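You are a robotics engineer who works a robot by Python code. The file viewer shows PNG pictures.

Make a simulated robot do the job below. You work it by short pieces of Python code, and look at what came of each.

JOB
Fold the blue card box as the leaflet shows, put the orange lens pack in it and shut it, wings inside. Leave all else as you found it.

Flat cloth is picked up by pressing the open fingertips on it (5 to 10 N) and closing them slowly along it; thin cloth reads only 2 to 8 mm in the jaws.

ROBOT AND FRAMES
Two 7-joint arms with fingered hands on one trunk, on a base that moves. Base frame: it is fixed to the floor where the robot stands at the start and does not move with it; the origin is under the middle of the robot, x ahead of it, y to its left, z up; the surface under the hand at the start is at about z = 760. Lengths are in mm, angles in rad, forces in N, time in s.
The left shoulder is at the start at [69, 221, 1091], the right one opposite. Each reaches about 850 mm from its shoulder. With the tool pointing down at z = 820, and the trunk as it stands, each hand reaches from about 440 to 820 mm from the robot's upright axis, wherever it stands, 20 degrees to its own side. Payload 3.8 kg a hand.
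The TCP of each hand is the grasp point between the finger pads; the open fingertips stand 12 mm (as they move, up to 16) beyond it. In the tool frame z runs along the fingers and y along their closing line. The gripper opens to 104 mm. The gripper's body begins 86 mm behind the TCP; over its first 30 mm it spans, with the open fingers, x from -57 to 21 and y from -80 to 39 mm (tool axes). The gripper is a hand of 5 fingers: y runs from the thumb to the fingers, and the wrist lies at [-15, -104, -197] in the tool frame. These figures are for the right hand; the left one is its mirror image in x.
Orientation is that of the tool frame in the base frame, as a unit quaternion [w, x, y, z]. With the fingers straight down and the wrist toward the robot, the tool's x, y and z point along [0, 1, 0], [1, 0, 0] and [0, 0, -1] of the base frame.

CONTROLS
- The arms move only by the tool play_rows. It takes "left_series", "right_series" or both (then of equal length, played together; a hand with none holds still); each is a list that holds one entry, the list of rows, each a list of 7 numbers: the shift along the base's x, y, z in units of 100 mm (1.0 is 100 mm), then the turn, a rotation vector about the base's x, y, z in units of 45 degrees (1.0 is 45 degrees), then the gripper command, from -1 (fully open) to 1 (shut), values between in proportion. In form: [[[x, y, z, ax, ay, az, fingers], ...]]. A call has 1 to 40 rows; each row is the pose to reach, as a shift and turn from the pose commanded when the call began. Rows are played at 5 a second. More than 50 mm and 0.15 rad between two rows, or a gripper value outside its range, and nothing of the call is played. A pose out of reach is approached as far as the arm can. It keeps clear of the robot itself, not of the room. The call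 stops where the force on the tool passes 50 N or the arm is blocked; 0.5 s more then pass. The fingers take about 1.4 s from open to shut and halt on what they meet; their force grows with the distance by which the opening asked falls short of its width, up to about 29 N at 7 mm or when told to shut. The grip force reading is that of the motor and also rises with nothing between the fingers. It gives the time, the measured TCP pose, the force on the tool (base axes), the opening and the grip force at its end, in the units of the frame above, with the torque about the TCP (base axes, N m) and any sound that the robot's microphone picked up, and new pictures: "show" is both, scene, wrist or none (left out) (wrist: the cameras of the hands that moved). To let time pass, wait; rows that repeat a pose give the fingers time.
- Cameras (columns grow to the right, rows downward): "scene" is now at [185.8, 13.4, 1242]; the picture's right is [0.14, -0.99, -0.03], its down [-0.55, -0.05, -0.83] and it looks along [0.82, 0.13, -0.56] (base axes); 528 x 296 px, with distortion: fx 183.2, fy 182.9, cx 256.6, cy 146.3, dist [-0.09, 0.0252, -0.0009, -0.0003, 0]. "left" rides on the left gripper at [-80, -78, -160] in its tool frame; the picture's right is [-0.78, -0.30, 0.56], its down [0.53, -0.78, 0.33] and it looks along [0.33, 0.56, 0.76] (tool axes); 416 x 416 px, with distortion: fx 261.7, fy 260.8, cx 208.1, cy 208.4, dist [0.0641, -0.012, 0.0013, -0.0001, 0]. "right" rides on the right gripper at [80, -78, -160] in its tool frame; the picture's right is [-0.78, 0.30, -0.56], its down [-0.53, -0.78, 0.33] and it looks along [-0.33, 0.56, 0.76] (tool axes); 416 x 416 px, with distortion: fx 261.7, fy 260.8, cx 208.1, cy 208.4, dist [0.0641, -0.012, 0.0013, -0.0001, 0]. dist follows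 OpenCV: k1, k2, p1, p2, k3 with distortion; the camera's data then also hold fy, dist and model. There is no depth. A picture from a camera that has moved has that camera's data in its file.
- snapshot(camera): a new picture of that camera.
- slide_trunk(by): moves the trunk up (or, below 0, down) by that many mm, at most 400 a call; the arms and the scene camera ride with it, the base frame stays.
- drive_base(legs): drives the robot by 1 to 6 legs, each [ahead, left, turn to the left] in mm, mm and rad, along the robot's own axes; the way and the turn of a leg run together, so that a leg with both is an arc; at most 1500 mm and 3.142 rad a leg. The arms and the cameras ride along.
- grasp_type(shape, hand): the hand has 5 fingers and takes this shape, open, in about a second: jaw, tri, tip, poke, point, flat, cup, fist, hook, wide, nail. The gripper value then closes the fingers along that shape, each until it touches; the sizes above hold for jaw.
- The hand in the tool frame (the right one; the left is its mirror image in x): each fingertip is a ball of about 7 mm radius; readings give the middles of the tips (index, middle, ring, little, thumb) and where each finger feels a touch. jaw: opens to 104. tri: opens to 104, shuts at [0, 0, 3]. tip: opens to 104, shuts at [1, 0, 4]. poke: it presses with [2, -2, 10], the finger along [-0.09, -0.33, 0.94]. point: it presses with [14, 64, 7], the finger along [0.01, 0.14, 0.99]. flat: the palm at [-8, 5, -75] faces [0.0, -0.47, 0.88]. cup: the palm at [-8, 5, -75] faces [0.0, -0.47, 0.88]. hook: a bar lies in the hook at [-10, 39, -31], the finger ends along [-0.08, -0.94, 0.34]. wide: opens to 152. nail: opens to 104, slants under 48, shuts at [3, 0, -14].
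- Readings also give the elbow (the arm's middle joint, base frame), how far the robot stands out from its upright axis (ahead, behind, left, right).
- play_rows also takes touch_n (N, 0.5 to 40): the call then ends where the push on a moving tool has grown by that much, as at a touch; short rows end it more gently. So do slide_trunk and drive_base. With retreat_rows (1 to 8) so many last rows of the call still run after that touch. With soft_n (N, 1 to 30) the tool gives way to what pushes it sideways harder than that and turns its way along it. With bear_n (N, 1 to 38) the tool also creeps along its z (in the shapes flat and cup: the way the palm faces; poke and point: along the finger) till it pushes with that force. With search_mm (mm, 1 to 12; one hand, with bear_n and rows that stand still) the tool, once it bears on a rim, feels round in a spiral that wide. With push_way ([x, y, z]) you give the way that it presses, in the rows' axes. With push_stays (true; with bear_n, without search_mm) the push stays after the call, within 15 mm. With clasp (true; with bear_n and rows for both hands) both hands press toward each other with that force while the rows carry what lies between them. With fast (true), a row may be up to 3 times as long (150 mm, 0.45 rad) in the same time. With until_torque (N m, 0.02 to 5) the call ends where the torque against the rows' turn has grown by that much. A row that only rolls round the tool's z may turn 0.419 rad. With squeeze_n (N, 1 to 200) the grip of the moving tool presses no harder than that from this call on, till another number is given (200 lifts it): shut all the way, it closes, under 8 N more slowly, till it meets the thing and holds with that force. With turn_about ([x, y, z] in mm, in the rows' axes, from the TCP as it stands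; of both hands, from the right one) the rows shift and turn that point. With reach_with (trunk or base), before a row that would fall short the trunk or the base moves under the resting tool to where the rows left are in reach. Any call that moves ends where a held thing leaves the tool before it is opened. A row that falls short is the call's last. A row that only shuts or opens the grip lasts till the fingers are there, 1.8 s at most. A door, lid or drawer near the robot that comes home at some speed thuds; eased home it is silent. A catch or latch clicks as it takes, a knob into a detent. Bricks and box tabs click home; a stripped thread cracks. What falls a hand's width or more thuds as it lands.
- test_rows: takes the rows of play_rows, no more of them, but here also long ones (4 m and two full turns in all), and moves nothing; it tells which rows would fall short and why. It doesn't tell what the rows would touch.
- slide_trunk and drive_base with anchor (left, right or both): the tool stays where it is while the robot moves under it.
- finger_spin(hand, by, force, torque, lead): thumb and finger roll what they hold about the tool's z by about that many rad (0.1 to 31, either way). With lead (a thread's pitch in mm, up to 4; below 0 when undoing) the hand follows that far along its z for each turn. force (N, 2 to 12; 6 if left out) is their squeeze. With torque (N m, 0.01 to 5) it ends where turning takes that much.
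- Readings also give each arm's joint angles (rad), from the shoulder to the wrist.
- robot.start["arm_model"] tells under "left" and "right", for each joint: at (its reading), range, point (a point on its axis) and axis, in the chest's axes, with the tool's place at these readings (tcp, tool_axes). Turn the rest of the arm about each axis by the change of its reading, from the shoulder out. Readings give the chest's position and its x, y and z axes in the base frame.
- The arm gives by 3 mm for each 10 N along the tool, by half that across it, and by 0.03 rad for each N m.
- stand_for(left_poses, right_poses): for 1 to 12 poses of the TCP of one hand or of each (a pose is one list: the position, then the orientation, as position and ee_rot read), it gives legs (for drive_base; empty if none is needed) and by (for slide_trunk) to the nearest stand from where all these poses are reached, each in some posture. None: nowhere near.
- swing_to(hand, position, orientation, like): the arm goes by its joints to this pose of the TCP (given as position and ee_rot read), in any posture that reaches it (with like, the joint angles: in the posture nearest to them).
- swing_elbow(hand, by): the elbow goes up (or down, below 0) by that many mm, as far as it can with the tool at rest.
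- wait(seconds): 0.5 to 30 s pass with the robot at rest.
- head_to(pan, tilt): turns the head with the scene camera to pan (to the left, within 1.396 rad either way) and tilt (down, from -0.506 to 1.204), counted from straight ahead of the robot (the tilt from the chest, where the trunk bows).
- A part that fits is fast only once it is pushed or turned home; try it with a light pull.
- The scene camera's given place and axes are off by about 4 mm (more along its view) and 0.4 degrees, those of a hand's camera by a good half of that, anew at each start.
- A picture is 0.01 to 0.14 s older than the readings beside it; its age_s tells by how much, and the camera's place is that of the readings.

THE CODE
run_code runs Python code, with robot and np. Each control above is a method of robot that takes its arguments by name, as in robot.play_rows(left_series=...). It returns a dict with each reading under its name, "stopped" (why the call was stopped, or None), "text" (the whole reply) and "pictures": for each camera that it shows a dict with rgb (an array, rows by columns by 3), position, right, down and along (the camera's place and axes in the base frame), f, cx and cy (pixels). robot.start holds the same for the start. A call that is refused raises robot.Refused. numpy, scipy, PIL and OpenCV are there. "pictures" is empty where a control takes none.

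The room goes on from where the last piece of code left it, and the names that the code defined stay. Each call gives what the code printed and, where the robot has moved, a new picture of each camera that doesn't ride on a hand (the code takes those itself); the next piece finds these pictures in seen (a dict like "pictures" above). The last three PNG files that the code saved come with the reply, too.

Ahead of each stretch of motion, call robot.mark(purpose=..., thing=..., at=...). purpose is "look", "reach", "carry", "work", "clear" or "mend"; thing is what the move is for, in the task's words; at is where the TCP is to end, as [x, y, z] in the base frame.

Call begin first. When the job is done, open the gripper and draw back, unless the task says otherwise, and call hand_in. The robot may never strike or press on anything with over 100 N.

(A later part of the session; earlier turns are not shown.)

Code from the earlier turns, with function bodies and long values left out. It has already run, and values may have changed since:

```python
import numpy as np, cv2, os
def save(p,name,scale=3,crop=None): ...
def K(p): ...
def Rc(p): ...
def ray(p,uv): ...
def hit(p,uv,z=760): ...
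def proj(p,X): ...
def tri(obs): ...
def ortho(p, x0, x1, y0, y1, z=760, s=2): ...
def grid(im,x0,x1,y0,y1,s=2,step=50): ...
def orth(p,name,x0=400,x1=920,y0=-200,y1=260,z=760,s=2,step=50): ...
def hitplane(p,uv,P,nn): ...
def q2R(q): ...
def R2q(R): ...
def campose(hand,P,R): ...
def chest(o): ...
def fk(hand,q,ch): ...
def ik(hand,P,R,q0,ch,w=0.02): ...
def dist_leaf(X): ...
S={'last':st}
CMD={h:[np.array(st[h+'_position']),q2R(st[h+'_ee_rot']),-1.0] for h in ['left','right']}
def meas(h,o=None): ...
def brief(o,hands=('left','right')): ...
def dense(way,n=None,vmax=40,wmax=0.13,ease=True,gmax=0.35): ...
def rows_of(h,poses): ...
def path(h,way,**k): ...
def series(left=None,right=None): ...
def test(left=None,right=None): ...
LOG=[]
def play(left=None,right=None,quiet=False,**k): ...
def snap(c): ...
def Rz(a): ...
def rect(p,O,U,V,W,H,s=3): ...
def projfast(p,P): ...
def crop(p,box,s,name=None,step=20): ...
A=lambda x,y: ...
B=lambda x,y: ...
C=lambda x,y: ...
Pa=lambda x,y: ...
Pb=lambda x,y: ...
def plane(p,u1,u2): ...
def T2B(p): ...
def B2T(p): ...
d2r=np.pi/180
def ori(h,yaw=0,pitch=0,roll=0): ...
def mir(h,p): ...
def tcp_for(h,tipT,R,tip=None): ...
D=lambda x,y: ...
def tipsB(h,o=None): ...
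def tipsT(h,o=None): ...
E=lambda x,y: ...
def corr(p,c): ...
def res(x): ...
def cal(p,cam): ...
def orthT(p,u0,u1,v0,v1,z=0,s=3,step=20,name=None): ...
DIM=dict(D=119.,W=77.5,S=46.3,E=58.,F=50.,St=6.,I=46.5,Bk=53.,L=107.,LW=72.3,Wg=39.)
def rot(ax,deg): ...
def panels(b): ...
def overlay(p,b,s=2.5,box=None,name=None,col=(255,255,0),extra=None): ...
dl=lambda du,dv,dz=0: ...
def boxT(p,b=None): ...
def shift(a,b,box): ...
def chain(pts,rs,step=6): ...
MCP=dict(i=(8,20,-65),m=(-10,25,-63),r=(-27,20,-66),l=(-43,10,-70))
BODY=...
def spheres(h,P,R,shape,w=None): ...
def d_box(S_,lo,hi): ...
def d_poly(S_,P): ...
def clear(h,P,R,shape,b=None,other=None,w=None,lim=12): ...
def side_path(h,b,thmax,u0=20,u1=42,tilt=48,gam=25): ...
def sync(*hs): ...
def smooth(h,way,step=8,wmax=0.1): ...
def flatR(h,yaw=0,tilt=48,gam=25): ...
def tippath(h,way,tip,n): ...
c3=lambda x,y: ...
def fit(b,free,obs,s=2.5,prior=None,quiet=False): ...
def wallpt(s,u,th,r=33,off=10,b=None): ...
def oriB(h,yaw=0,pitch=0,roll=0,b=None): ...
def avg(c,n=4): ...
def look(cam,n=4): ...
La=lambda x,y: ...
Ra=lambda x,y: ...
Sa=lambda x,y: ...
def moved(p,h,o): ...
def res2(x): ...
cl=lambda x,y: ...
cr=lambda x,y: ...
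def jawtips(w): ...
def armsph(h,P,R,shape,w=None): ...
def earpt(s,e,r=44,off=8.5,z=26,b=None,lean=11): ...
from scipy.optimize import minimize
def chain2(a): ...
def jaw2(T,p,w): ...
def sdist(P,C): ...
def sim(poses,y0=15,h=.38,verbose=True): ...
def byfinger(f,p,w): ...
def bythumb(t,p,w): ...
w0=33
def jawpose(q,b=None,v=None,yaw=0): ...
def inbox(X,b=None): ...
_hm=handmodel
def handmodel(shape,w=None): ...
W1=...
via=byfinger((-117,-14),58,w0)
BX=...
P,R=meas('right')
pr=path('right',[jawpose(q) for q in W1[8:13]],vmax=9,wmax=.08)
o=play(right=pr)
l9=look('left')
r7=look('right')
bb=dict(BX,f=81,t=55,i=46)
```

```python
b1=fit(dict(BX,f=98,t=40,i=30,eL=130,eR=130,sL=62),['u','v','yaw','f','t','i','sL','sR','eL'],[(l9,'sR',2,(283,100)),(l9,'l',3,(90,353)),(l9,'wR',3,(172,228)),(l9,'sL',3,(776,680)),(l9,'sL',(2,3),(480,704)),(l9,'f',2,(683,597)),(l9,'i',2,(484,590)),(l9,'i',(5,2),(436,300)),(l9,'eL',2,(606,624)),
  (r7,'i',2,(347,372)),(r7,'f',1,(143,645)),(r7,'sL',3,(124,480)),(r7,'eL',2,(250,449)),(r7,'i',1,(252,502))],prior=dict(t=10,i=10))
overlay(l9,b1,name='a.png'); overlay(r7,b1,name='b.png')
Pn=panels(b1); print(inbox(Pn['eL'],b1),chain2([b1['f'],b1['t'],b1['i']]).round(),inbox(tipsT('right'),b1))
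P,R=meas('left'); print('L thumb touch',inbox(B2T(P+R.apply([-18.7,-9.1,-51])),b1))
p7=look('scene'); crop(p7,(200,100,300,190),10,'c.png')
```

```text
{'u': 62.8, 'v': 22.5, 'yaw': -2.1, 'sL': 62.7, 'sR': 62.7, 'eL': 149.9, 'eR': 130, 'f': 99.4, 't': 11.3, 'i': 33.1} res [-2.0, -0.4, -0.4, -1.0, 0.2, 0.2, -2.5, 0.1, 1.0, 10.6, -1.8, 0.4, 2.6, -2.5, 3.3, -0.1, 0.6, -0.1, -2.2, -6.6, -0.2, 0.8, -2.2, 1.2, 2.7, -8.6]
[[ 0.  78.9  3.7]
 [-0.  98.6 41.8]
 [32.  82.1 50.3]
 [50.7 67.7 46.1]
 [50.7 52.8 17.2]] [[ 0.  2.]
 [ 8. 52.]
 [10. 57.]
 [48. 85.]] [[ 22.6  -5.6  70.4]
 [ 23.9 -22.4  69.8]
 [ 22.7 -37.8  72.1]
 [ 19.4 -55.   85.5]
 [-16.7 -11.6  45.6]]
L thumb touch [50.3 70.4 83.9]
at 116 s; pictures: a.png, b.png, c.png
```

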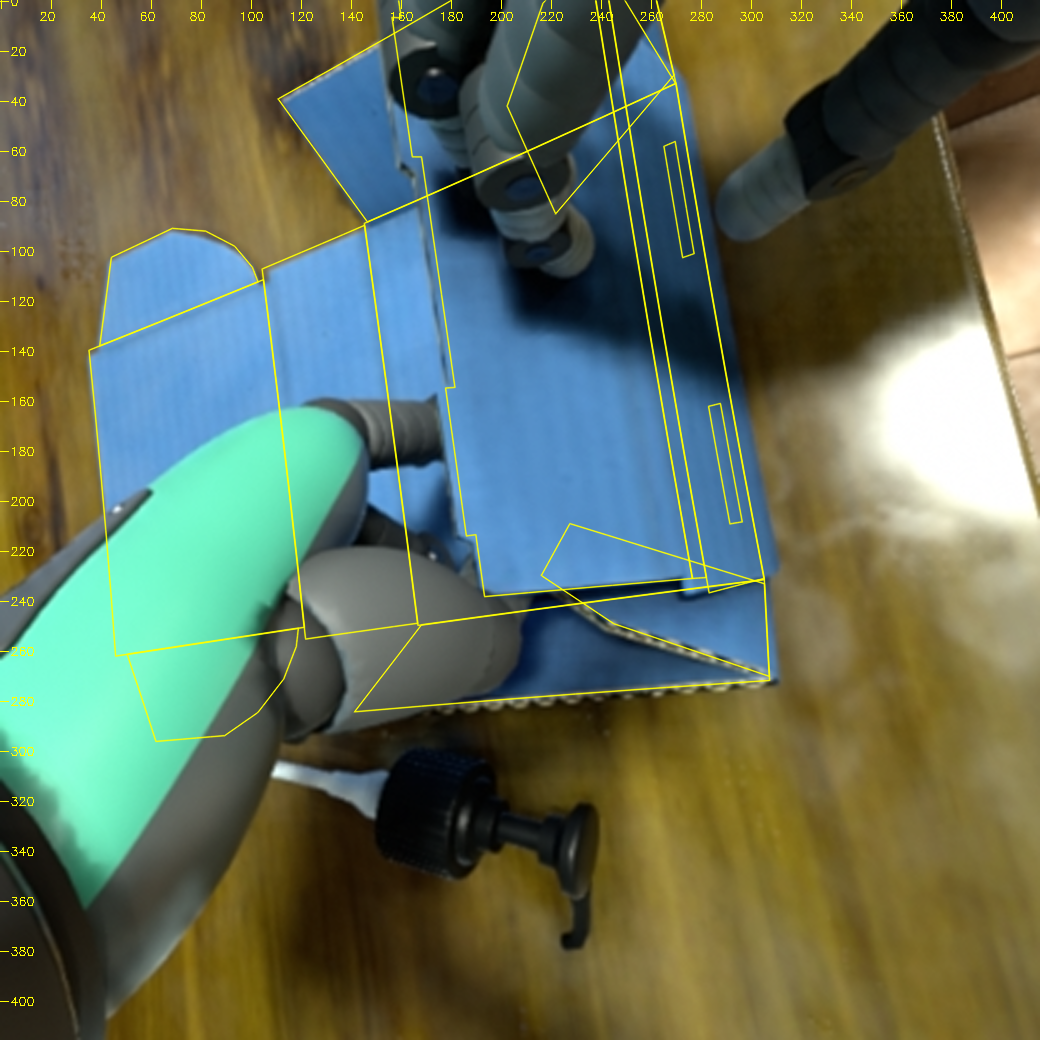

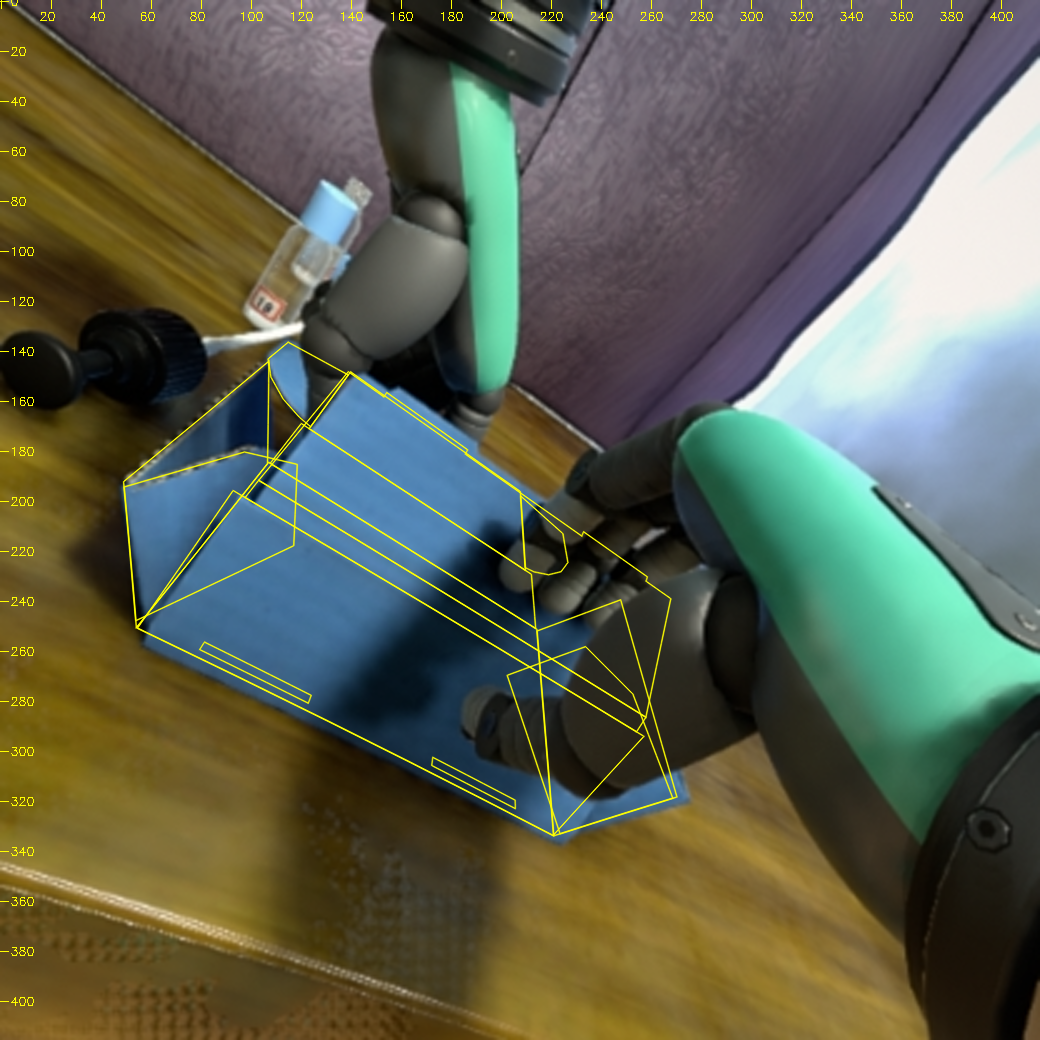

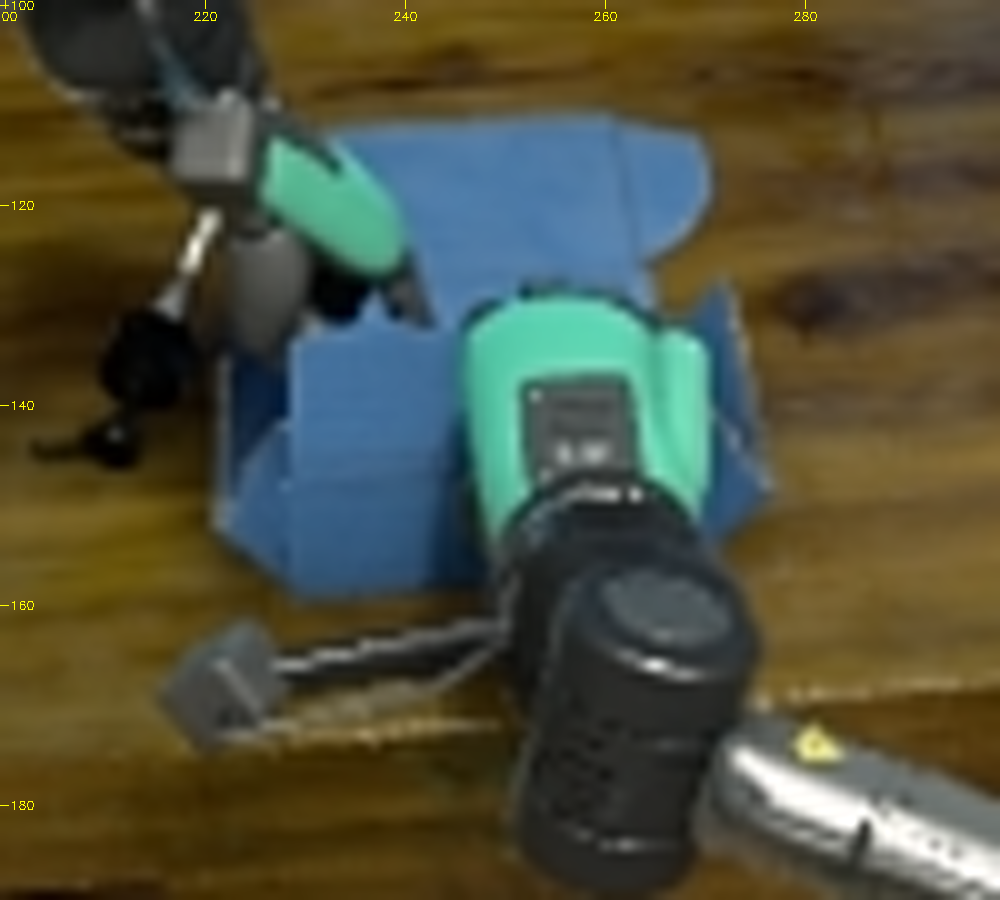

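```python
BX.update(u=62.,v=22.5,yaw=-2.,sL=63,sR=63,eL=85,eR=85,f=82,t=45,i=45)
sync('right'); w1=40
W2=[byfinger(f,p,w) for f,p,w in[((12,78),38,w1),((0,88),46,w1),((8,89),46,w1),((20,80),41,w1),((27,70),34,w1)]]
pr=path('right',[jawpose(q) for q in W2],vmax=7,wmax=.07); print(len(pr))
robot.mark(purpose='mend',thing='inner wall of the blue card box',at=list(pr[-1][0]))
o=play(right=pr+[pr[-1]]*2); print(inbox(tipsT('right')),o['left_force'],o['right_fingertips'])
l9=look('left'); r7=look('right'); bb=dict(BX,f=82,t=45,i=45)
overlay(l9,bb,name='a.png'); overlay(r7,bb,name='b.png')
```

```text
11
t 118.7 stopped None {}
  right [467.9, 19.3, 819.4] [0.203, 0.65, 0.699, 0.217] F [-4.4, -2.3, 9.8] T [0.13, -0.32, -0.02] w 38.2 g 0.0 elb [116.1, -295.1, 941.1]
   > left_mean force: [4.78, 2.63, 12.08]
   > left_touch: [[-10.7, 69.5, 3.5], -, -, -, [-18.0, -6.3, -48.1]]
   > right_mean force: [-4.37, -2.39, 12.0]
   > right_touch: [[10.1, 27.3, 11.6], -, -, -, -]
   > right joints allow a turn about the tool's z of: [1.571, -1.571]
[[ 26.7  -4.1  70. ]
 [ 28.4 -20.5  71.4]
 [ 26.9 -36.4  74.9]
 [ 20.5 -53.   86.3]
 [-17.7  -9.4  40.5]] [3.5, 2.3, 13.2] [[5.7, 25.0, 4.4], [-10.8, 27.3, 4.3], [-26.6, 28.0, 0.5], [-43.3, 29.1, -12.5], [0.4, -28.2, 3.5]]
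at 119 s; pictures: scene, a.png, b.png
```

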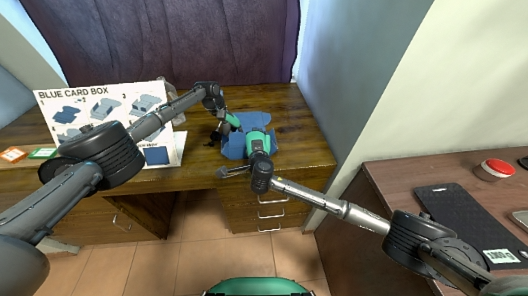

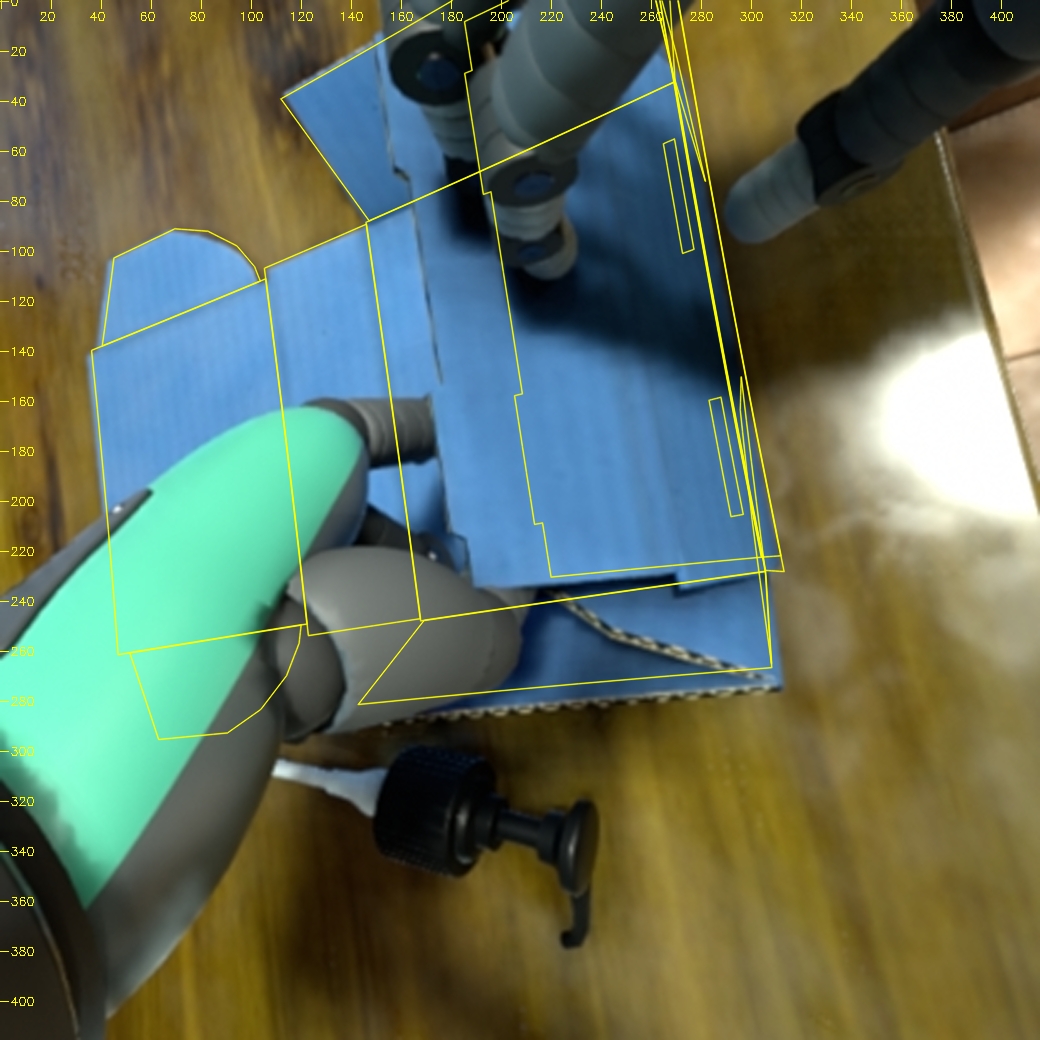

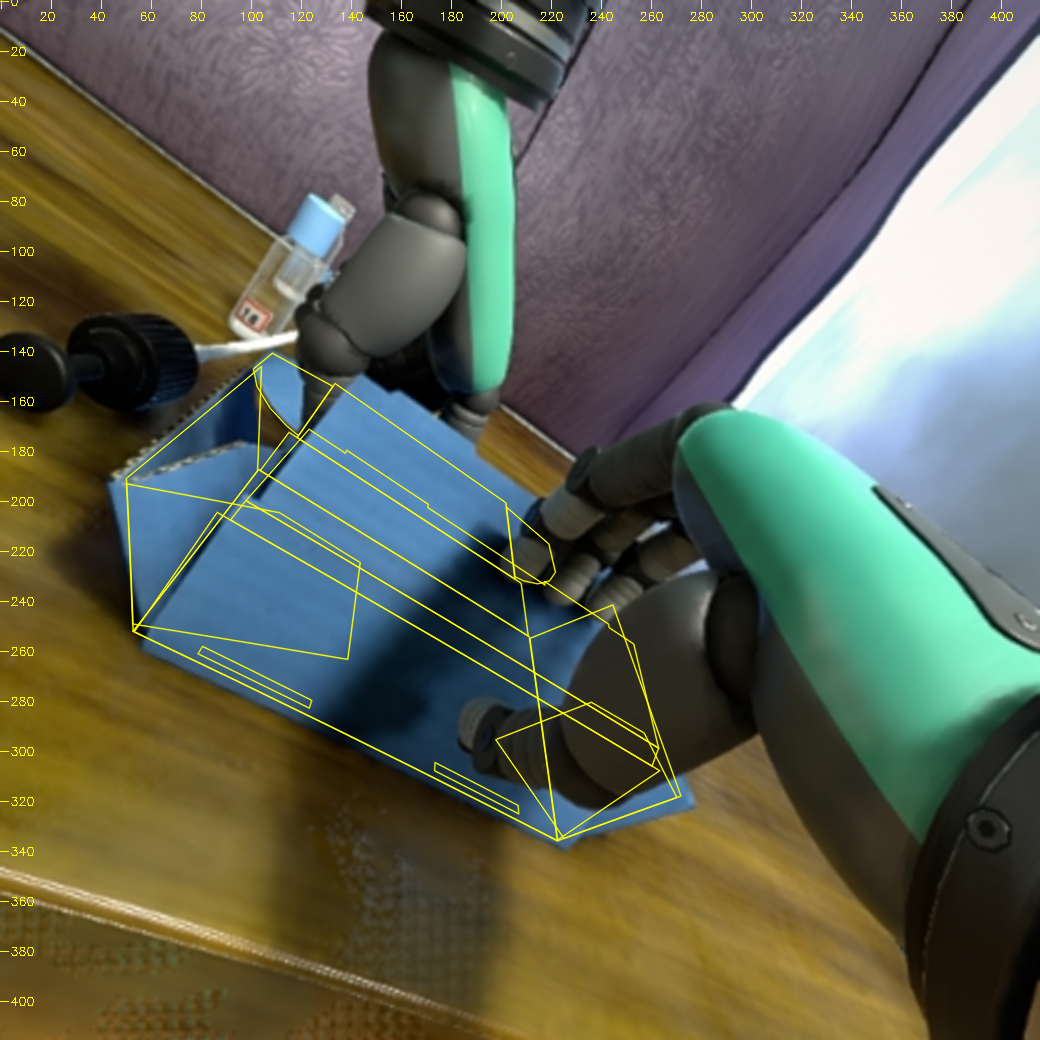

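```python
def jawlocal(w):
    m=handmodel('jaw',w); return m
def byidx(t,yaw,p,w,b=None,roll=0):
    R=oriB('right',yaw,p,roll,b=b); tip=handmodel('jaw',w)['i'][-1,:3]
    return (T2B(boxT(t,b))-R.apply(tip),R,1-2*w/104.)
def wof(g): return (1-g)*52
def sim3(poses,b,mx0,a0,stop=90,y0=15,h=.33,sub=3):
    a=np.array(a0,float); mx=np.array(mx0,float); k=np.array([3.9,3.75,3.75]); out=[]
    def En(x):
        rest=np.maximum(0,(1-h)*(mx-y0)); th=np.maximum(mx,y0); e0=th-rest
        d=np.minimum(x,th)-rest; ex=np.maximum(0,x-th)
        return (k*(.5*d*d+e0*ex+.5*h*ex*ex)).sum()*d2r
    for n,(p_,q_) in enumerate(zip([poses[0]]+poses[:-1],poses)):
        for P,R,g in dense([p_,q_],n=sub,ease=False):
            sp=spheres('right',P,R,'jaw',wof(g)); C={}
            for key in 'imrlt':
                X=np.c_[inbox(sp[key][:,:3],b),sp[key][:,3]]; X=X[np.abs(X[:,1])<75]
                if len(X): C[key]=X[:,[0,2,3]]
            def obj(x):
                Pc=chain2(x); return En(x)+sum(1.5*min(0,sdist(Pc,c)[0].min())**2 for c in C.values())+5*max(0,x[0]-stop)**2
            a=minimize(obj,a,method='Nelder-Mead',options=dict(initial_simplex=a+np.vstack([np.zeros(3),np.eye(3)]),xatol=.1,fatol=.01)).x; mx=np.maximum(mx,a)
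        txt=''
        for key,c in C.items():
            d,rr,sg=sdist(chain2(a),c); j=d.argmin()
            if d[j]<1.5: txt+=' %s:seg%d r%.0f d%.1f'%(key,sg[j],rr[j],d[j])
        print(n,a.round(),'psi',a.sum().round(),txt,'| thumb',inbox(sp['t'][-1,:3],b).round(),'idx',inbox(sp['i'][-1,:3],b).round()); out.append(a.copy())
    return out
B3=dict(BX,u=5.,v=20.,yaw=0.,sL=90,sR=63,f=58,t=12,i=9)
W3=[((-100,-22,72),72,22,94),((-70,-22,74),72,22,94),((-45,-22,77),72,22,94),((-20,-22,78),72,22,94),((0,-22,76),72,22,94),((16,-22,73),72,22,94),((29,-22,70),74,21,94),((31,-22,69),74,27,62),((32,-22,62),74,22,60),((32,-22,54),74,15,58)]
poses=[byidx(*x,b=B3) for x in W3]
A3=sim3(poses,B3,(103,27,20),(59,8,3))
for (P,R,g),a in zip(poses,A3): print(clear('right',P,R,'jaw',dict(B3,f=a[0],t=a[1],i=a[2],sR=63 if g<-.5 else 90),w=wof(g),lim=20))
```

```text
0 [59.  8.  3.] psi 70.0  | thumb [-125. -119.   34.] idx [-100.  -22.   72.]
1 [61. 12.  7.] psi 81.0  r:seg2 r47 d-1.9 l:seg2 r47 d-1.8 | thumb [ -95. -119.   36.] idx [-70. -22.  74.]
2 [82. 10. -4.] psi 87.0  r:seg2 r27 d-2.4 l:seg2 r47 d-1.8 | thumb [ -70. -119.   39.] idx [-45. -22.  77.]
3 [76. 10.  1.] psi 87.0  i:seg2 r36 d-2.6 m:seg2 r46 d-2.1 | thumb [ -45. -119.   40.] idx [-20. -22.  78.]
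4 [91. 12. -9.] psi 94.0  i:seg2 r17 d-5.5 m:seg2 r47 d-2.8 | thumb [ -25. -119.   38.] idx [  0. -22.  76.]
5 [59.  8.  5.] psi 72.0  | thumb [  -9. -119.   35.] idx [ 16. -22.  73.]
6 [59.  8.  5.] psi 72.0  | thumb [   7. -120.   33.] idx [ 29. -22.  70.]
7 [59.  8.  5.] psi 72.0  | thumb [ 18. -89.  36.] idx [ 31. -22.  69.]
8 [59.  8.  5.] psi 72.0  | thumb [ 19. -89.  36.] idx [ 32. -22.  62.]
9 [59.  8.  5.] psi 72.0  | thumb [ 19. -90.  37.] idx [ 32. -22.  54.]
l-i:2.9
r-i:-1.4 l-i:-1.3
l-i:-1.9 r-i:-1.9
i-i:-2.1 m-i:-1.9
i-i:-5.0 m-i:-3.7 r-i:9.5 i-t:9.7


t-sR:2.9
t-sR:3.5
t-sR:4.2
at 119 s; pictures: none, as the robot has not moved
```

```python
from PIL import Image
for c in ['scene','left','right']:
    p=look(c); globals()['p_'+c]=p
    Image.fromarray(p['rgb']).resize((int(p['rgb'].shape[1]*2.5),int(p['rgb'].shape[0]*2.5)),Image.LANCZOS).save(f'/tmp/now_{c}.png')
print(BX); print(DIM)
print(S['last']['text'])
```

```text
{'u': 62.0, 'v': 22.5, 'yaw': -2.0, 'sL': 63, 'sR': 63, 'eL': 85, 'eR': 85, 'f': 82, 't': 45, 'i': 45}
{'D': 120.0, 'W': 77.8, 'S': 46.8, 'E': 58.6, 'F': 51.0, 'St': 6.0, 'I': 46.5, 'Bk': 52.3, 'L': 108.5, 'LW': 72.4, 'Wg': 39.0}
time: 118.7
left_position: [521.0, 119.9, 792.3]
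left_ee_rot: [-0.178, 0.957, 0.223, -0.045]
left_force: [3.5, 2.3, 13.2]
left_mean force: [4.78, 2.63, 12.08]
left_still pressing with: 13
left_torque: [-1.2, -0.1, -0.02]
left_gripper_width: 0.0
left_grip_force: 0.0
left_shape: point
left_fingertips: [[-14.5, 64.2, -0.4], [10.4, -7.1, -57.1], [24.6, -10.2, -62.5], [37.2, -9.9, -65.5], [-17.8, 29.6, -25.9]]
left_touch: [[-10.7, 69.5, 3.5], -, -, -, [-18.0, -6.3, -48.1]]
left_joint angles: [1.337, 0.218, -1.297, 0.653, 1.403, -1.21, -0.745]
left_elbow: [219.8, 253.2, 1073.3]
right_position: [467.9, 19.3, 819.4]
right_ee_rot: [0.203, 0.65, 0.699, 0.217]
right_force: [-4.4, -2.3, 9.8]
right_mean force: [-4.37, -2.39, 12.0]
right_torque: [0.13, -0.32, -0.02]
right_gripper_width: 38.2
right_grip_force: 0.0
right_shape: jaw
right_fingertips: [[5.7, 25.0, 4.4], [-10.8, 27.3, 4.3], [-26.6, 28.0, 0.5], [-43.3, 29.1, -12.5], [0.4, -28.2, 3.5]]
right_touch: [[10.1, 27.3, 11.6], -, -, -, -]
right_joint angles: [0.728, 0.36, -1.201, 1.665, -0.508, -1.087, 1.381]
right_elbow: [116.1, -295.1, 941.1]
right joints allow a turn about the tool's z of: [1.571, -1.571]
trunk travel left (down, up): [-245.0, 212.0]
robot x, y, heading: [-101.3, -0.9, -0.002]
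stands out: [701.0, 365.0, 329.0, 368.0]
chest position: [-97.8, -0.6, 1171.6]
chest axes: [[0.9932, 0.0002, -0.1168], [-0.0002, 1.0, 0.0], [0.1168, 0.0, 0.9932]]
head pan, tilt: [0.0, 0.721]
at 119 s; pictures: now_scene.png, now_left.png, now_right.png
```

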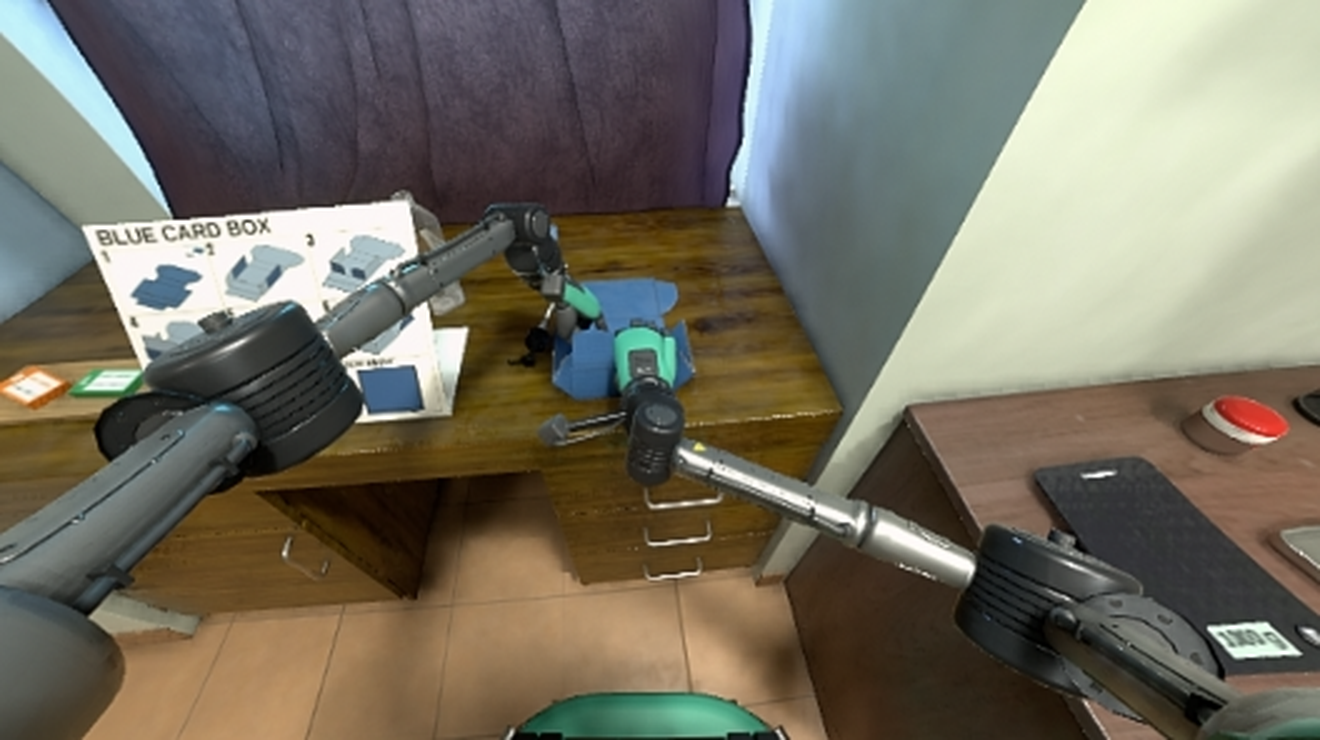

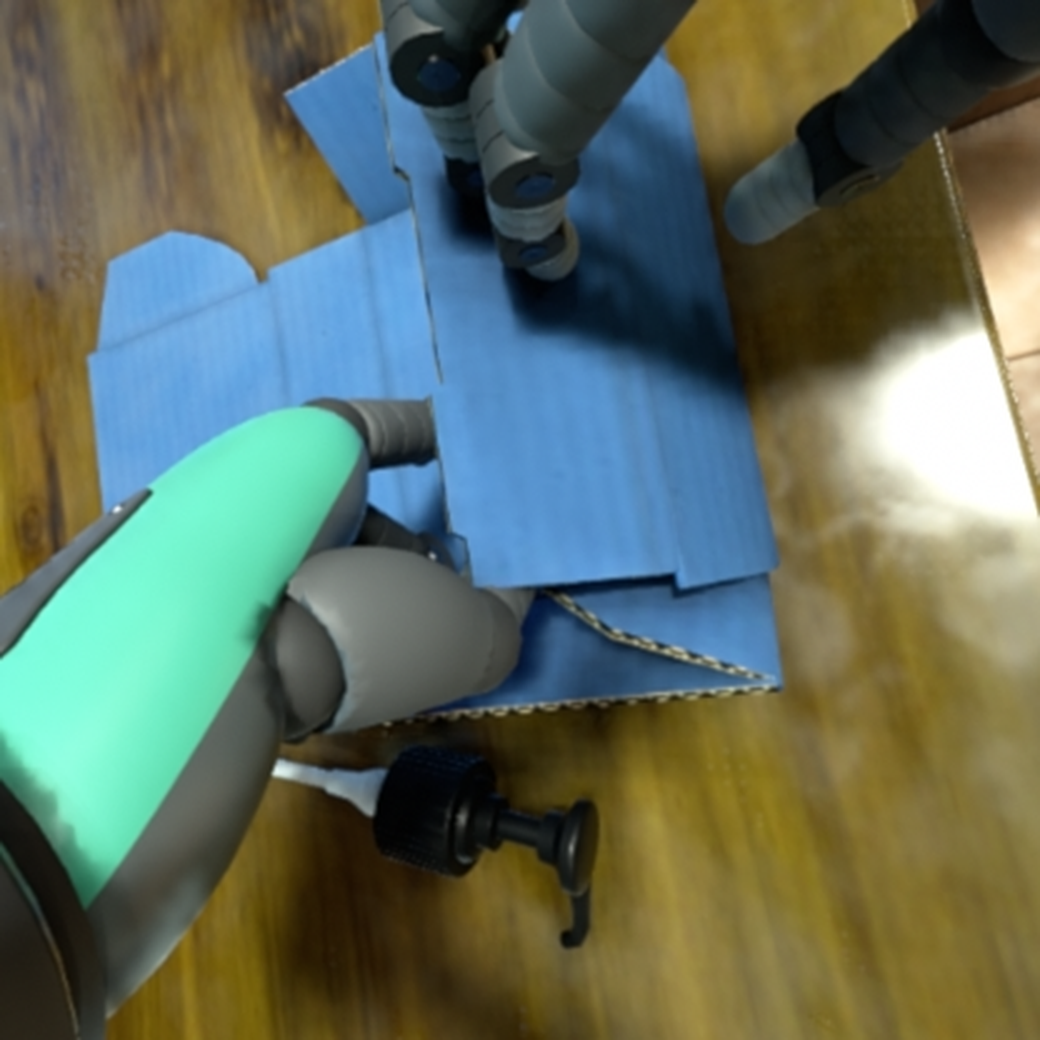

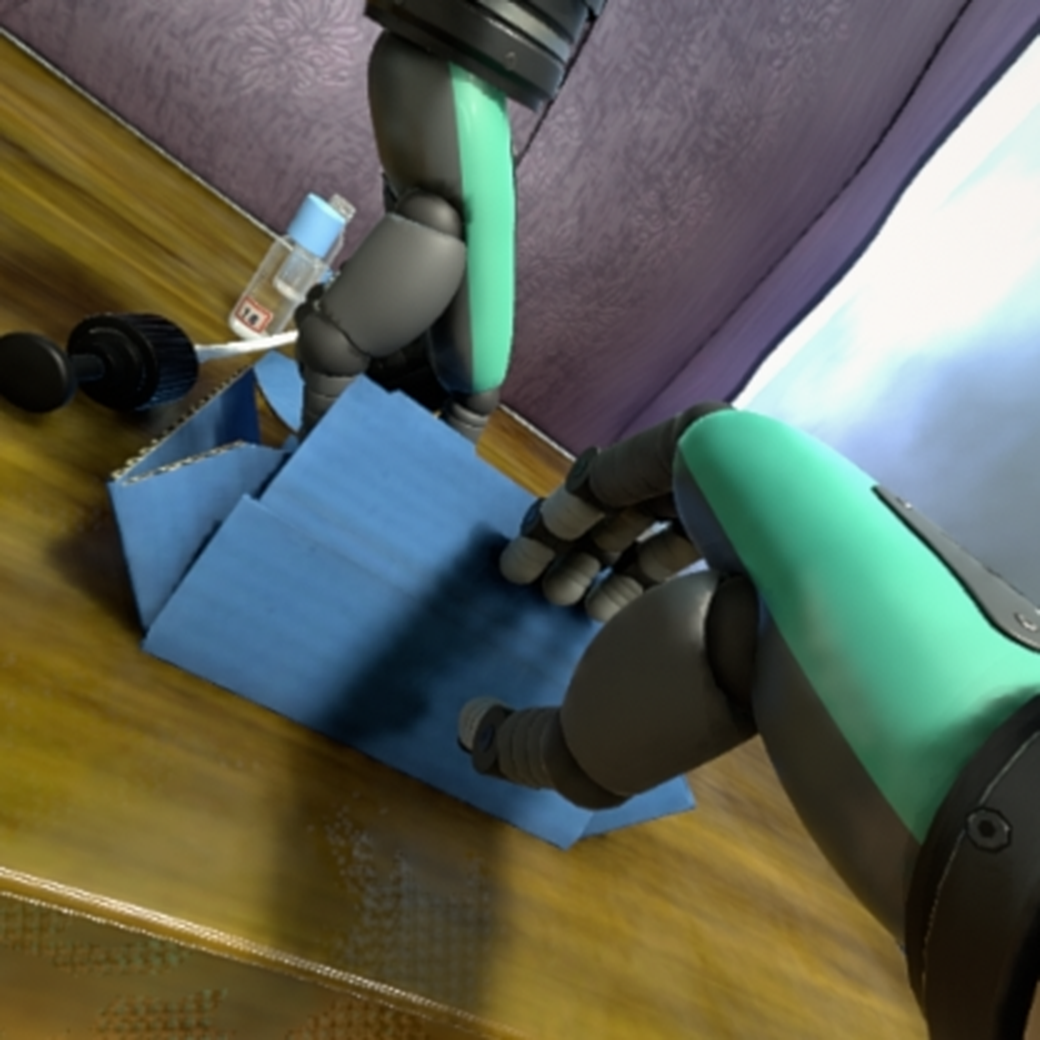

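```python
for k,o in enumerate(LOG): print(k,o['time'],o['stopped'],o['left_shape'],o['right_shape'],np.round(B2T(np.array(o['left_position']))),np.round(B2T(np.array(o['right_position']))))
```

```text
0 3.8 None jaw jaw [ 17. 335. 241.] [  26. -209.  219.]
1 17.8 None point point [203.  64.  31.] [ -74. -198.  288.]
2 19.7 stopped in row 7 (left hand): the force on the tool changed by as much as was asked; the commanded pose now lies on the row's line, as far along as the tool got point point [206.  62.   9.] [ -74. -198.  288.]
3 23.9 None point flat [-12.  46.   6.] [ -74. -198.  289.]
4 25.6 None point flat [40. 83. 59.] [ -74. -198.  288.]
5 28.5 stopped in row 7 (left hand): the force on the tool changed by as much as was asked; the commanded pose now lies on the row's line, as far along as the tool got flat flat [38. 82. 33.] [ -74. -198.  288.]
6 30.2 None flat flat [14. 82. 30.] [ -74. -198.  288.]
7 32.2 None flat flat [-41.  82.  30.] [ -74. -198.  289.]
8 35.5 None flat flat [-41.  82.  30.] [ -85. -229.   35.]
9 40.7 None flat flat [-42.  82.  29.] [ -57. -154.   32.]
10 43.7 None flat flat [-23.  56.   3.] [ -27. -155.   35.]
11 45.8 None flat flat [-23.  56.   3.] [ -24. -146.   36.]
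12 47.4 None flat flat [-24.  53.   3.] [ -26. -175.   47.]
13 50.7 None flat flat [-25.  56.  -9.] [ -27. -141.   32.]
14 56.9 None flat flat [-83. 264.  27.] [-29. -10.   2.]
15 61.8 None flat flat [-41. 191.  34.] [-29. -14.  -0.]
16 66.2 None flat flat [-24. 219.  13.] [ -11. -183.   12.]
17 69.7 None flat flat [-24. 219.  13.] [ -37. -202.   11.]
18 71.7 None flat flat [-44. 183.  70.] [ -32. -170.   69.]
19 78.3 None point point [-15. 112.  39.] [  -7. -102.   39.]
20 80.8 None point point [-37. 152.  40.] [ -27. -143.   41.]
21 83.7 None point point [ 42. 131.  43.] [  41. -119.   43.]
22 87.8 None point point [99. 89. 40.] [-74.  85.  42.]
23 88.8 None point point [101.  89.  36.] [-74.  85.  44.]
24 92.5 None point point [100.  90.  36.] [ 7. 26. 47.]
25 96.7 None point point [100.  90.  36.] [ -73. -133.   46.]
26 100.5 None point point [101.  86.  35.] [  2. -74.  51.]
27 105.0 None point point [128. 110.  34.] [-109.   16.   19.]
28 107.2 None point jaw [128. 110.  34.] [-109.   15.   20.]
29 108.9 None point jaw [128. 110.  34.] [-89.  18. -17.]
30 112.7 None point jaw [130. 106.  32.] [ 6. 14. 63.]
31 115.4 None point jaw [130. 107.  33.] [65. 11. 61.]
32 118.7 None point jaw [129. 107.  32.] [65. 13. 59.]
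at 119 s; pictures: none, as the robot has not moved
```

```python
def fam(s):
    if s<1: return dict(f=58+32*s,t=10+13*s,i=10+13*s)
    return dict(f=90,t=23+67*(s-1),i=23+67*(s-1))
def state(pose,b,shape='jaw',h='right'):
    P,R,g=pose; sp=spheres(h,P,R,shape,wof(g)); res=None
    for s in np.arange(2,-.01,-.01):
        bb=dict(b); bb.update(fam(s)); Pn=panels(bb)
        ds={(k,n):d_poly(v,Pn[n]) for k,v in sp.items() if k in 'imrl' for n in ('i',)}
        k=min(ds,key=ds.get)
        if ds[k]<0: res=(s,k,bb); break
    if res is None: txt='free'; bb=dict(b); bb.update(fam(0))
    else:
        s,k,bb=res; Pn=panels(bb)['i']; a=Pn[0]; e=(Pn[2]+Pn[-1])/2-(Pn[0]+Pn[1])/2; e/=np.linalg.norm(e)
        j=int(np.argmin([d_poly(x[None],Pn) for x in sp[k[0]]])); X=sp[k[0]][j]
        txt=f"f{bb['f']:.0f} psi{bb['f']+bb['t']+bb['i']:.0f} by {k[0]}[{j-len(sp[k[0]])}] r={(X[:3]-a)@e:.0f} v={inbox(X[:3],b)[1]:.0f} others "+' '.join(f'{q[0]}:{ds[q]:.0f}' for q in ds if q!=k)
    sR=63
    for a_ in np.arange(100,62,-1):
        b2=dict(bb); b2['sR']=a_
        if d_poly(sp['t'],panels(b2)['sR'])<0: sR=a_; break
    bb['sR']=sR
    return txt+f" | thumb {inbox(sp['t'][-1,:3],b)} sR {sR}",bb
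b0=dict(BX); b0.update(sL=90,sR=63,eL=88,eR=88)
WAY=[((-58,-48,84),15,30,66,-15),((-45,-48,86),18,30,66,-17),((-12,-48,92),28,32,68,-22),((8,-48,91),36,34,72,-25),((20,-48,88),44,36,74,-25),((33,-46,78),52,38,72,-25),((35,-26,76),54,38,68,-25),((38,-26,66),54,32,66,-20),((40,-26,54),54,24,64,-10)]
Lp=(T2B(boxT((82,79,27))),oriB('left',90,-8),1.)
Ls=spheres('left',Lp[0],Lp[1],'jaw',3)
for w_ in WAY:
    t,yaw,p,w,ro=w_; ps=byidx(t,yaw,p,w,roll=ro); tx,bb=state(ps,b0)
    print(w_,tx,'||',clear('right',ps[0],ps[1],'jaw',bb,Ls,w))
```

```text
((-58, -48, 84), 15, 30, 66, -15) free | thumb [-120.9  -81.    48.9] sR 63 || 
((-45, -48, 86), 18, 30, 66, -17) f61 psi83 by m[-1] r=41 v=-64 others i:5 r:-0 l:19 | thumb [-105.7  -85.4   51.4] sR 63 || m-i:-0.1 r-i:-0.0 i-i:5.5
((-12, -48, 92), 28, 32, 68, -22) f76 psi110 by m[-1] r=41 v=-62 others i:4 r:1 l:21 | thumb [-63.6 -99.3  55.8] sR 63 || m-i:-0.5 r-i:0.6 i-i:4.2
((8, -48, 91), 36, 34, 72, -25) f85 psi127 by m[-1] r=44 v=-60 others i:3 r:4 l:24 | thumb [ -35.2 -110.2   51.8] sR 63 || m-i:-0.0 i-i:2.9 r-i:4.4
((20, -48, 88), 44, 36, 74, -25) f90 psi136 by m[-1] r=46 v=-59 others i:1 r:6 l:25 | thumb [ -13.  -116.6   45.5] sR 63 || m-i:-1.0 i-i:1.3
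((33, -46, 78), 52, 38, 72, -25) f90 psi157 by i[-1] r=35 v=-46 others m:2 r:13 l:30 | thumb [  12.3 -116.2   34.4] sR 63 || i-i:-0.4 m-i:1.6
((35, -26, 76), 54, 38, 68, -25) f90 psi161 by i[-1] r=36 v=-26 others m:3 r:13 l:30 | thumb [ 17.8 -93.8  34.6] sR 79 || i-i:-0.4 t-sR:-0.3 m-i:2.6 t-eR:2.7
((38, -26, 66), 54, 32, 66, -20) f90 psi178 by i[-1] r=34 v=-26 others m:5 r:15 l:32 | thumb [ 13.8 -92.4  30.1] sR 81 || t-sR:-0.4 i-i:-0.3 t-eR:0.6 m-i:5.0
((40, -26, 54), 54, 24, 64, -10) f90 psi196 by i[-1] r=34 v=-26 others m:6 r:17 l:33 | thumb [  7.2 -90.   25.8] sR 84 || t-eR:-0.2 t-sR:-0.2 i-i:-0.1 t-f:4.7
at 119 s; pictures: none, as the robot has not moved
```

```python
print('CMD L',B2T(CMD['left'][0]),'meas',B2T(meas('left')[0])); print('CMD R',B2T(CMD['right'][0]),'meas',B2T(meas('right')[0]),CMD['right'][2])
rr=path('right',[byidx((5,-6,80),0,34,40),byidx((-25,-18,88),5,32,48,roll=-6),byidx((-62,-40,80),15,30,66,roll=-15)],n=10)
PL,RL,gL=CMD['left']
ll=[(PL,RL,gL)]*4+path('left',[(PL+dl(0,3,35),RL,gL),(T2B(boxT((80,88,84))),oriB('left',90,-8),gL)],n=8)
rr=rr+[rr[-1]]*2
test(ll,rr)
b1=dict(BX); b1.update(f=58,t=10,i=10,eL=81,eR=81)
for a,c in list(zip(ll,rr))[5::2]:
    print('L',clear('left',a[0],a[1],'point',b1,spheres('right',c[0],c[1],'jaw',wof(c[2]))),'R',clear('right',c[0],c[1],'jaw',b1,None,wof(c[2])))
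print('Ljaw',clear('left',ll[-1][0],ll[-1][1],'jaw',b1,spheres('right',rr[-1][0],rr[-1][1],'jaw',66),104))
ch=chest(S['last'])
for dx in (0,60,100):
    c2=(ch[0]+[dx,0,0],ch[1]); q=S['last']['right_joint angles']; out=[]
    for w_ in WAY[::2]:
        t,yaw,p,w,ro=w_; ps=byidx(t,yaw,p,w,roll=ro); q,e1,e2=ik('right',ps[0],ps[1],q,c2); out.append((np.round(q,2).tolist(),round(e1,1),B2T(fk('right',q,c2)[2][3]).round().tolist()))
    ql,e1,e2=ik('left',Lp[0],Lp[1],S['last']['left_joint angles'],c2)
    print(dx,'L',np.round(ql,2),round(e1,1),fk('left',ql,c2)[2][3].round()); [print('   R',o) for o in out]
```

```text
CMD L [128.46181271 109.80880054  33.7       ] meas [128.75935264 106.96073629  32.3       ]
CMD R [63.97641871 10.42366741 59.08620408] meas [65.21936182 12.60693633 59.4       ] 0.23076923076923073
every row is in reach
left fingertips at the last pose, as now bent (base frame): [[527.0, 58.0, 824.0], [546.0, 120.0, 892.0], [560.0, 124.0, 898.0], [572.0, 124.0, 902.0], [520.0, 86.0, 855.0]]
right fingertips at the last pose, as now bent (base frame): [[395.0, -21.0, 826.0], [402.0, -36.0, 831.0], [406.0, -50.0, 839.0], [405.0, -63.0, 854.0], [355.0, -48.0, 803.0]]
L  R i-i:-6.9 m-i:-4.2 r-i:-2.3 l-i:3.9
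L  R r-i:-0.0 m-i:2.6
L  R 
L  R 
Ljaw 
0 L [ 1.37  0.04 -1.11  0.2   1.6  -1.25 -1.51] 4.1 [ 224.  207. 1087.]
   R ([0.72, 0.75, -1.31, 2.11, -0.38, -1.09, 1.11], np.float64(0.0), [-364.0, -362.0, 219.0])
   R ([0.87, 0.81, -1.34, 1.98, -0.3, -0.74, 0.98], np.float64(0.0), [-349.0, -378.0, 249.0])
   R ([0.9, 0.83, -1.3, 1.73, -0.37, -0.18, 0.97], np.float64(0.0), [-345.0, -382.0, 258.0])
   R ([0.93, 0.71, -1.27, 1.48, -0.39, 0.14, 0.92], np.float64(0.0), [-322.0, -357.0, 248.0])
   R ([1.47, 0.64, -1.92, 1.44, -0.1, 0.05, 1.32], np.float64(0.0), [-258.0, -347.0, 342.0])
60 L [ 1.2   0.44 -1.19  0.99  1.57 -1.21 -1.12] 0.0 [ 250.  319. 1047.]
   R ([0.63, 0.8, -1.36, 2.26, -0.51, -1.19, 1.13], np.float64(0.0), [-330.0, -377.0, 214.0])
   R ([0.78, 0.89, -1.37, 2.16, -0.41, -0.85, 1.02], np.float64(0.0), [-316.0, -398.0, 247.0])
   R ([0.81, 0.94, -1.31, 1.94, -0.51, -0.29, 1.06], np.float64(0.0), [-318.0, -409.0, 261.0])
   R ([0.79, 0.83, -1.22, 1.73, -0.54, 0.03, 1.02], np.float64(0.0), [-302.0, -388.0, 243.0])
   R ([1.43, 0.78, -1.91, 1.71, -0.07, -0.1, 1.21], np.float64(0.0), [-227.0, -384.0, 340.0])
100 L [ 1.15  0.58 -1.22  1.26  1.55 -1.16 -0.99] 0.0 [ 269.  358. 1042.]
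   R ([0.56, 0.82, -1.42, 2.35, -0.6, -1.26, 1.14], np.float64(0.0), [-306.0, -385.0, 210.0])
   R ([0.72, 0.93, -1.41, 2.27, -0.5, -0.92, 1.05], np.float64(0.0), [-292.0, -409.0, 247.0])
   R ([0.76, 1.01, -1.34, 2.07, -0.62, -0.37, 1.13], np.float64(0.0), [-296.0, -424.0, 267.0])
   R ([0.7, 0.9, -1.2, 1.87, -0.67, -0.04, 1.11], np.float64(0.0), [-286.0, -404.0, 243.0])
   R ([1.38, 0.86, -1.88, 1.86, -0.07, -0.19, 1.15], np.float64(0.0), [-208.0, -404.0, 334.0])
at 119 s; pictures: scene
```

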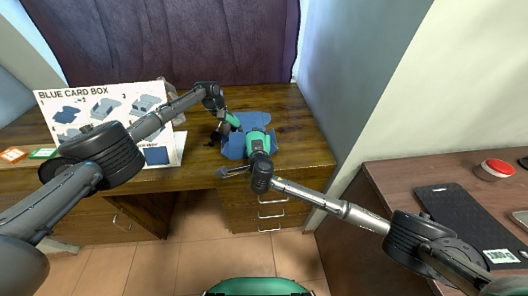

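```python
robot.mark(purpose='mend',thing='blue card box: free the inner wall, hands to a better hold',at=[float(x) for x in rr[-1][0]])
o=play(ll,rr)
pl,pr,ps_=look('left'),look('right'),look('scene')
overlay(pl,b1,name='/tmp/a_l.png'); overlay(pr,b1,name='/tmp/a_r.png'); overlay(ps_,b1,s=6,box=(180,90,320,190),name='/tmp/a_s.png');
```

```text
(cmd reset to measured) left
(cmd reset to measured) right
t 122.4 stopped None {}
  left [537.2, 123.4, 832.7] [-0.079, 0.996, 0.038, 0.0] F [0.8, -0.6, 0.0] T [-0.05, -0.02, 0.02] w 0.0 g 0.0 elb [220.9, 261.4, 1088.3]
  right [374.7, -35.3, 818.1] [0.253, 0.53, 0.8, 0.127] F [0.6, -0.3, 0.3] T [0.0, -0.01, 0.02] w 65.4 g 0.1 elb [84.9, -391.1, 968.4]
   > left joints allow a turn about the tool's z of: [0.0, -2.793]
   > right joints allow a turn about the tool's z of: [2.094, -4.887]
at 122 s; pictures: scene, a_l.png, a_r.png, a_s.png
```

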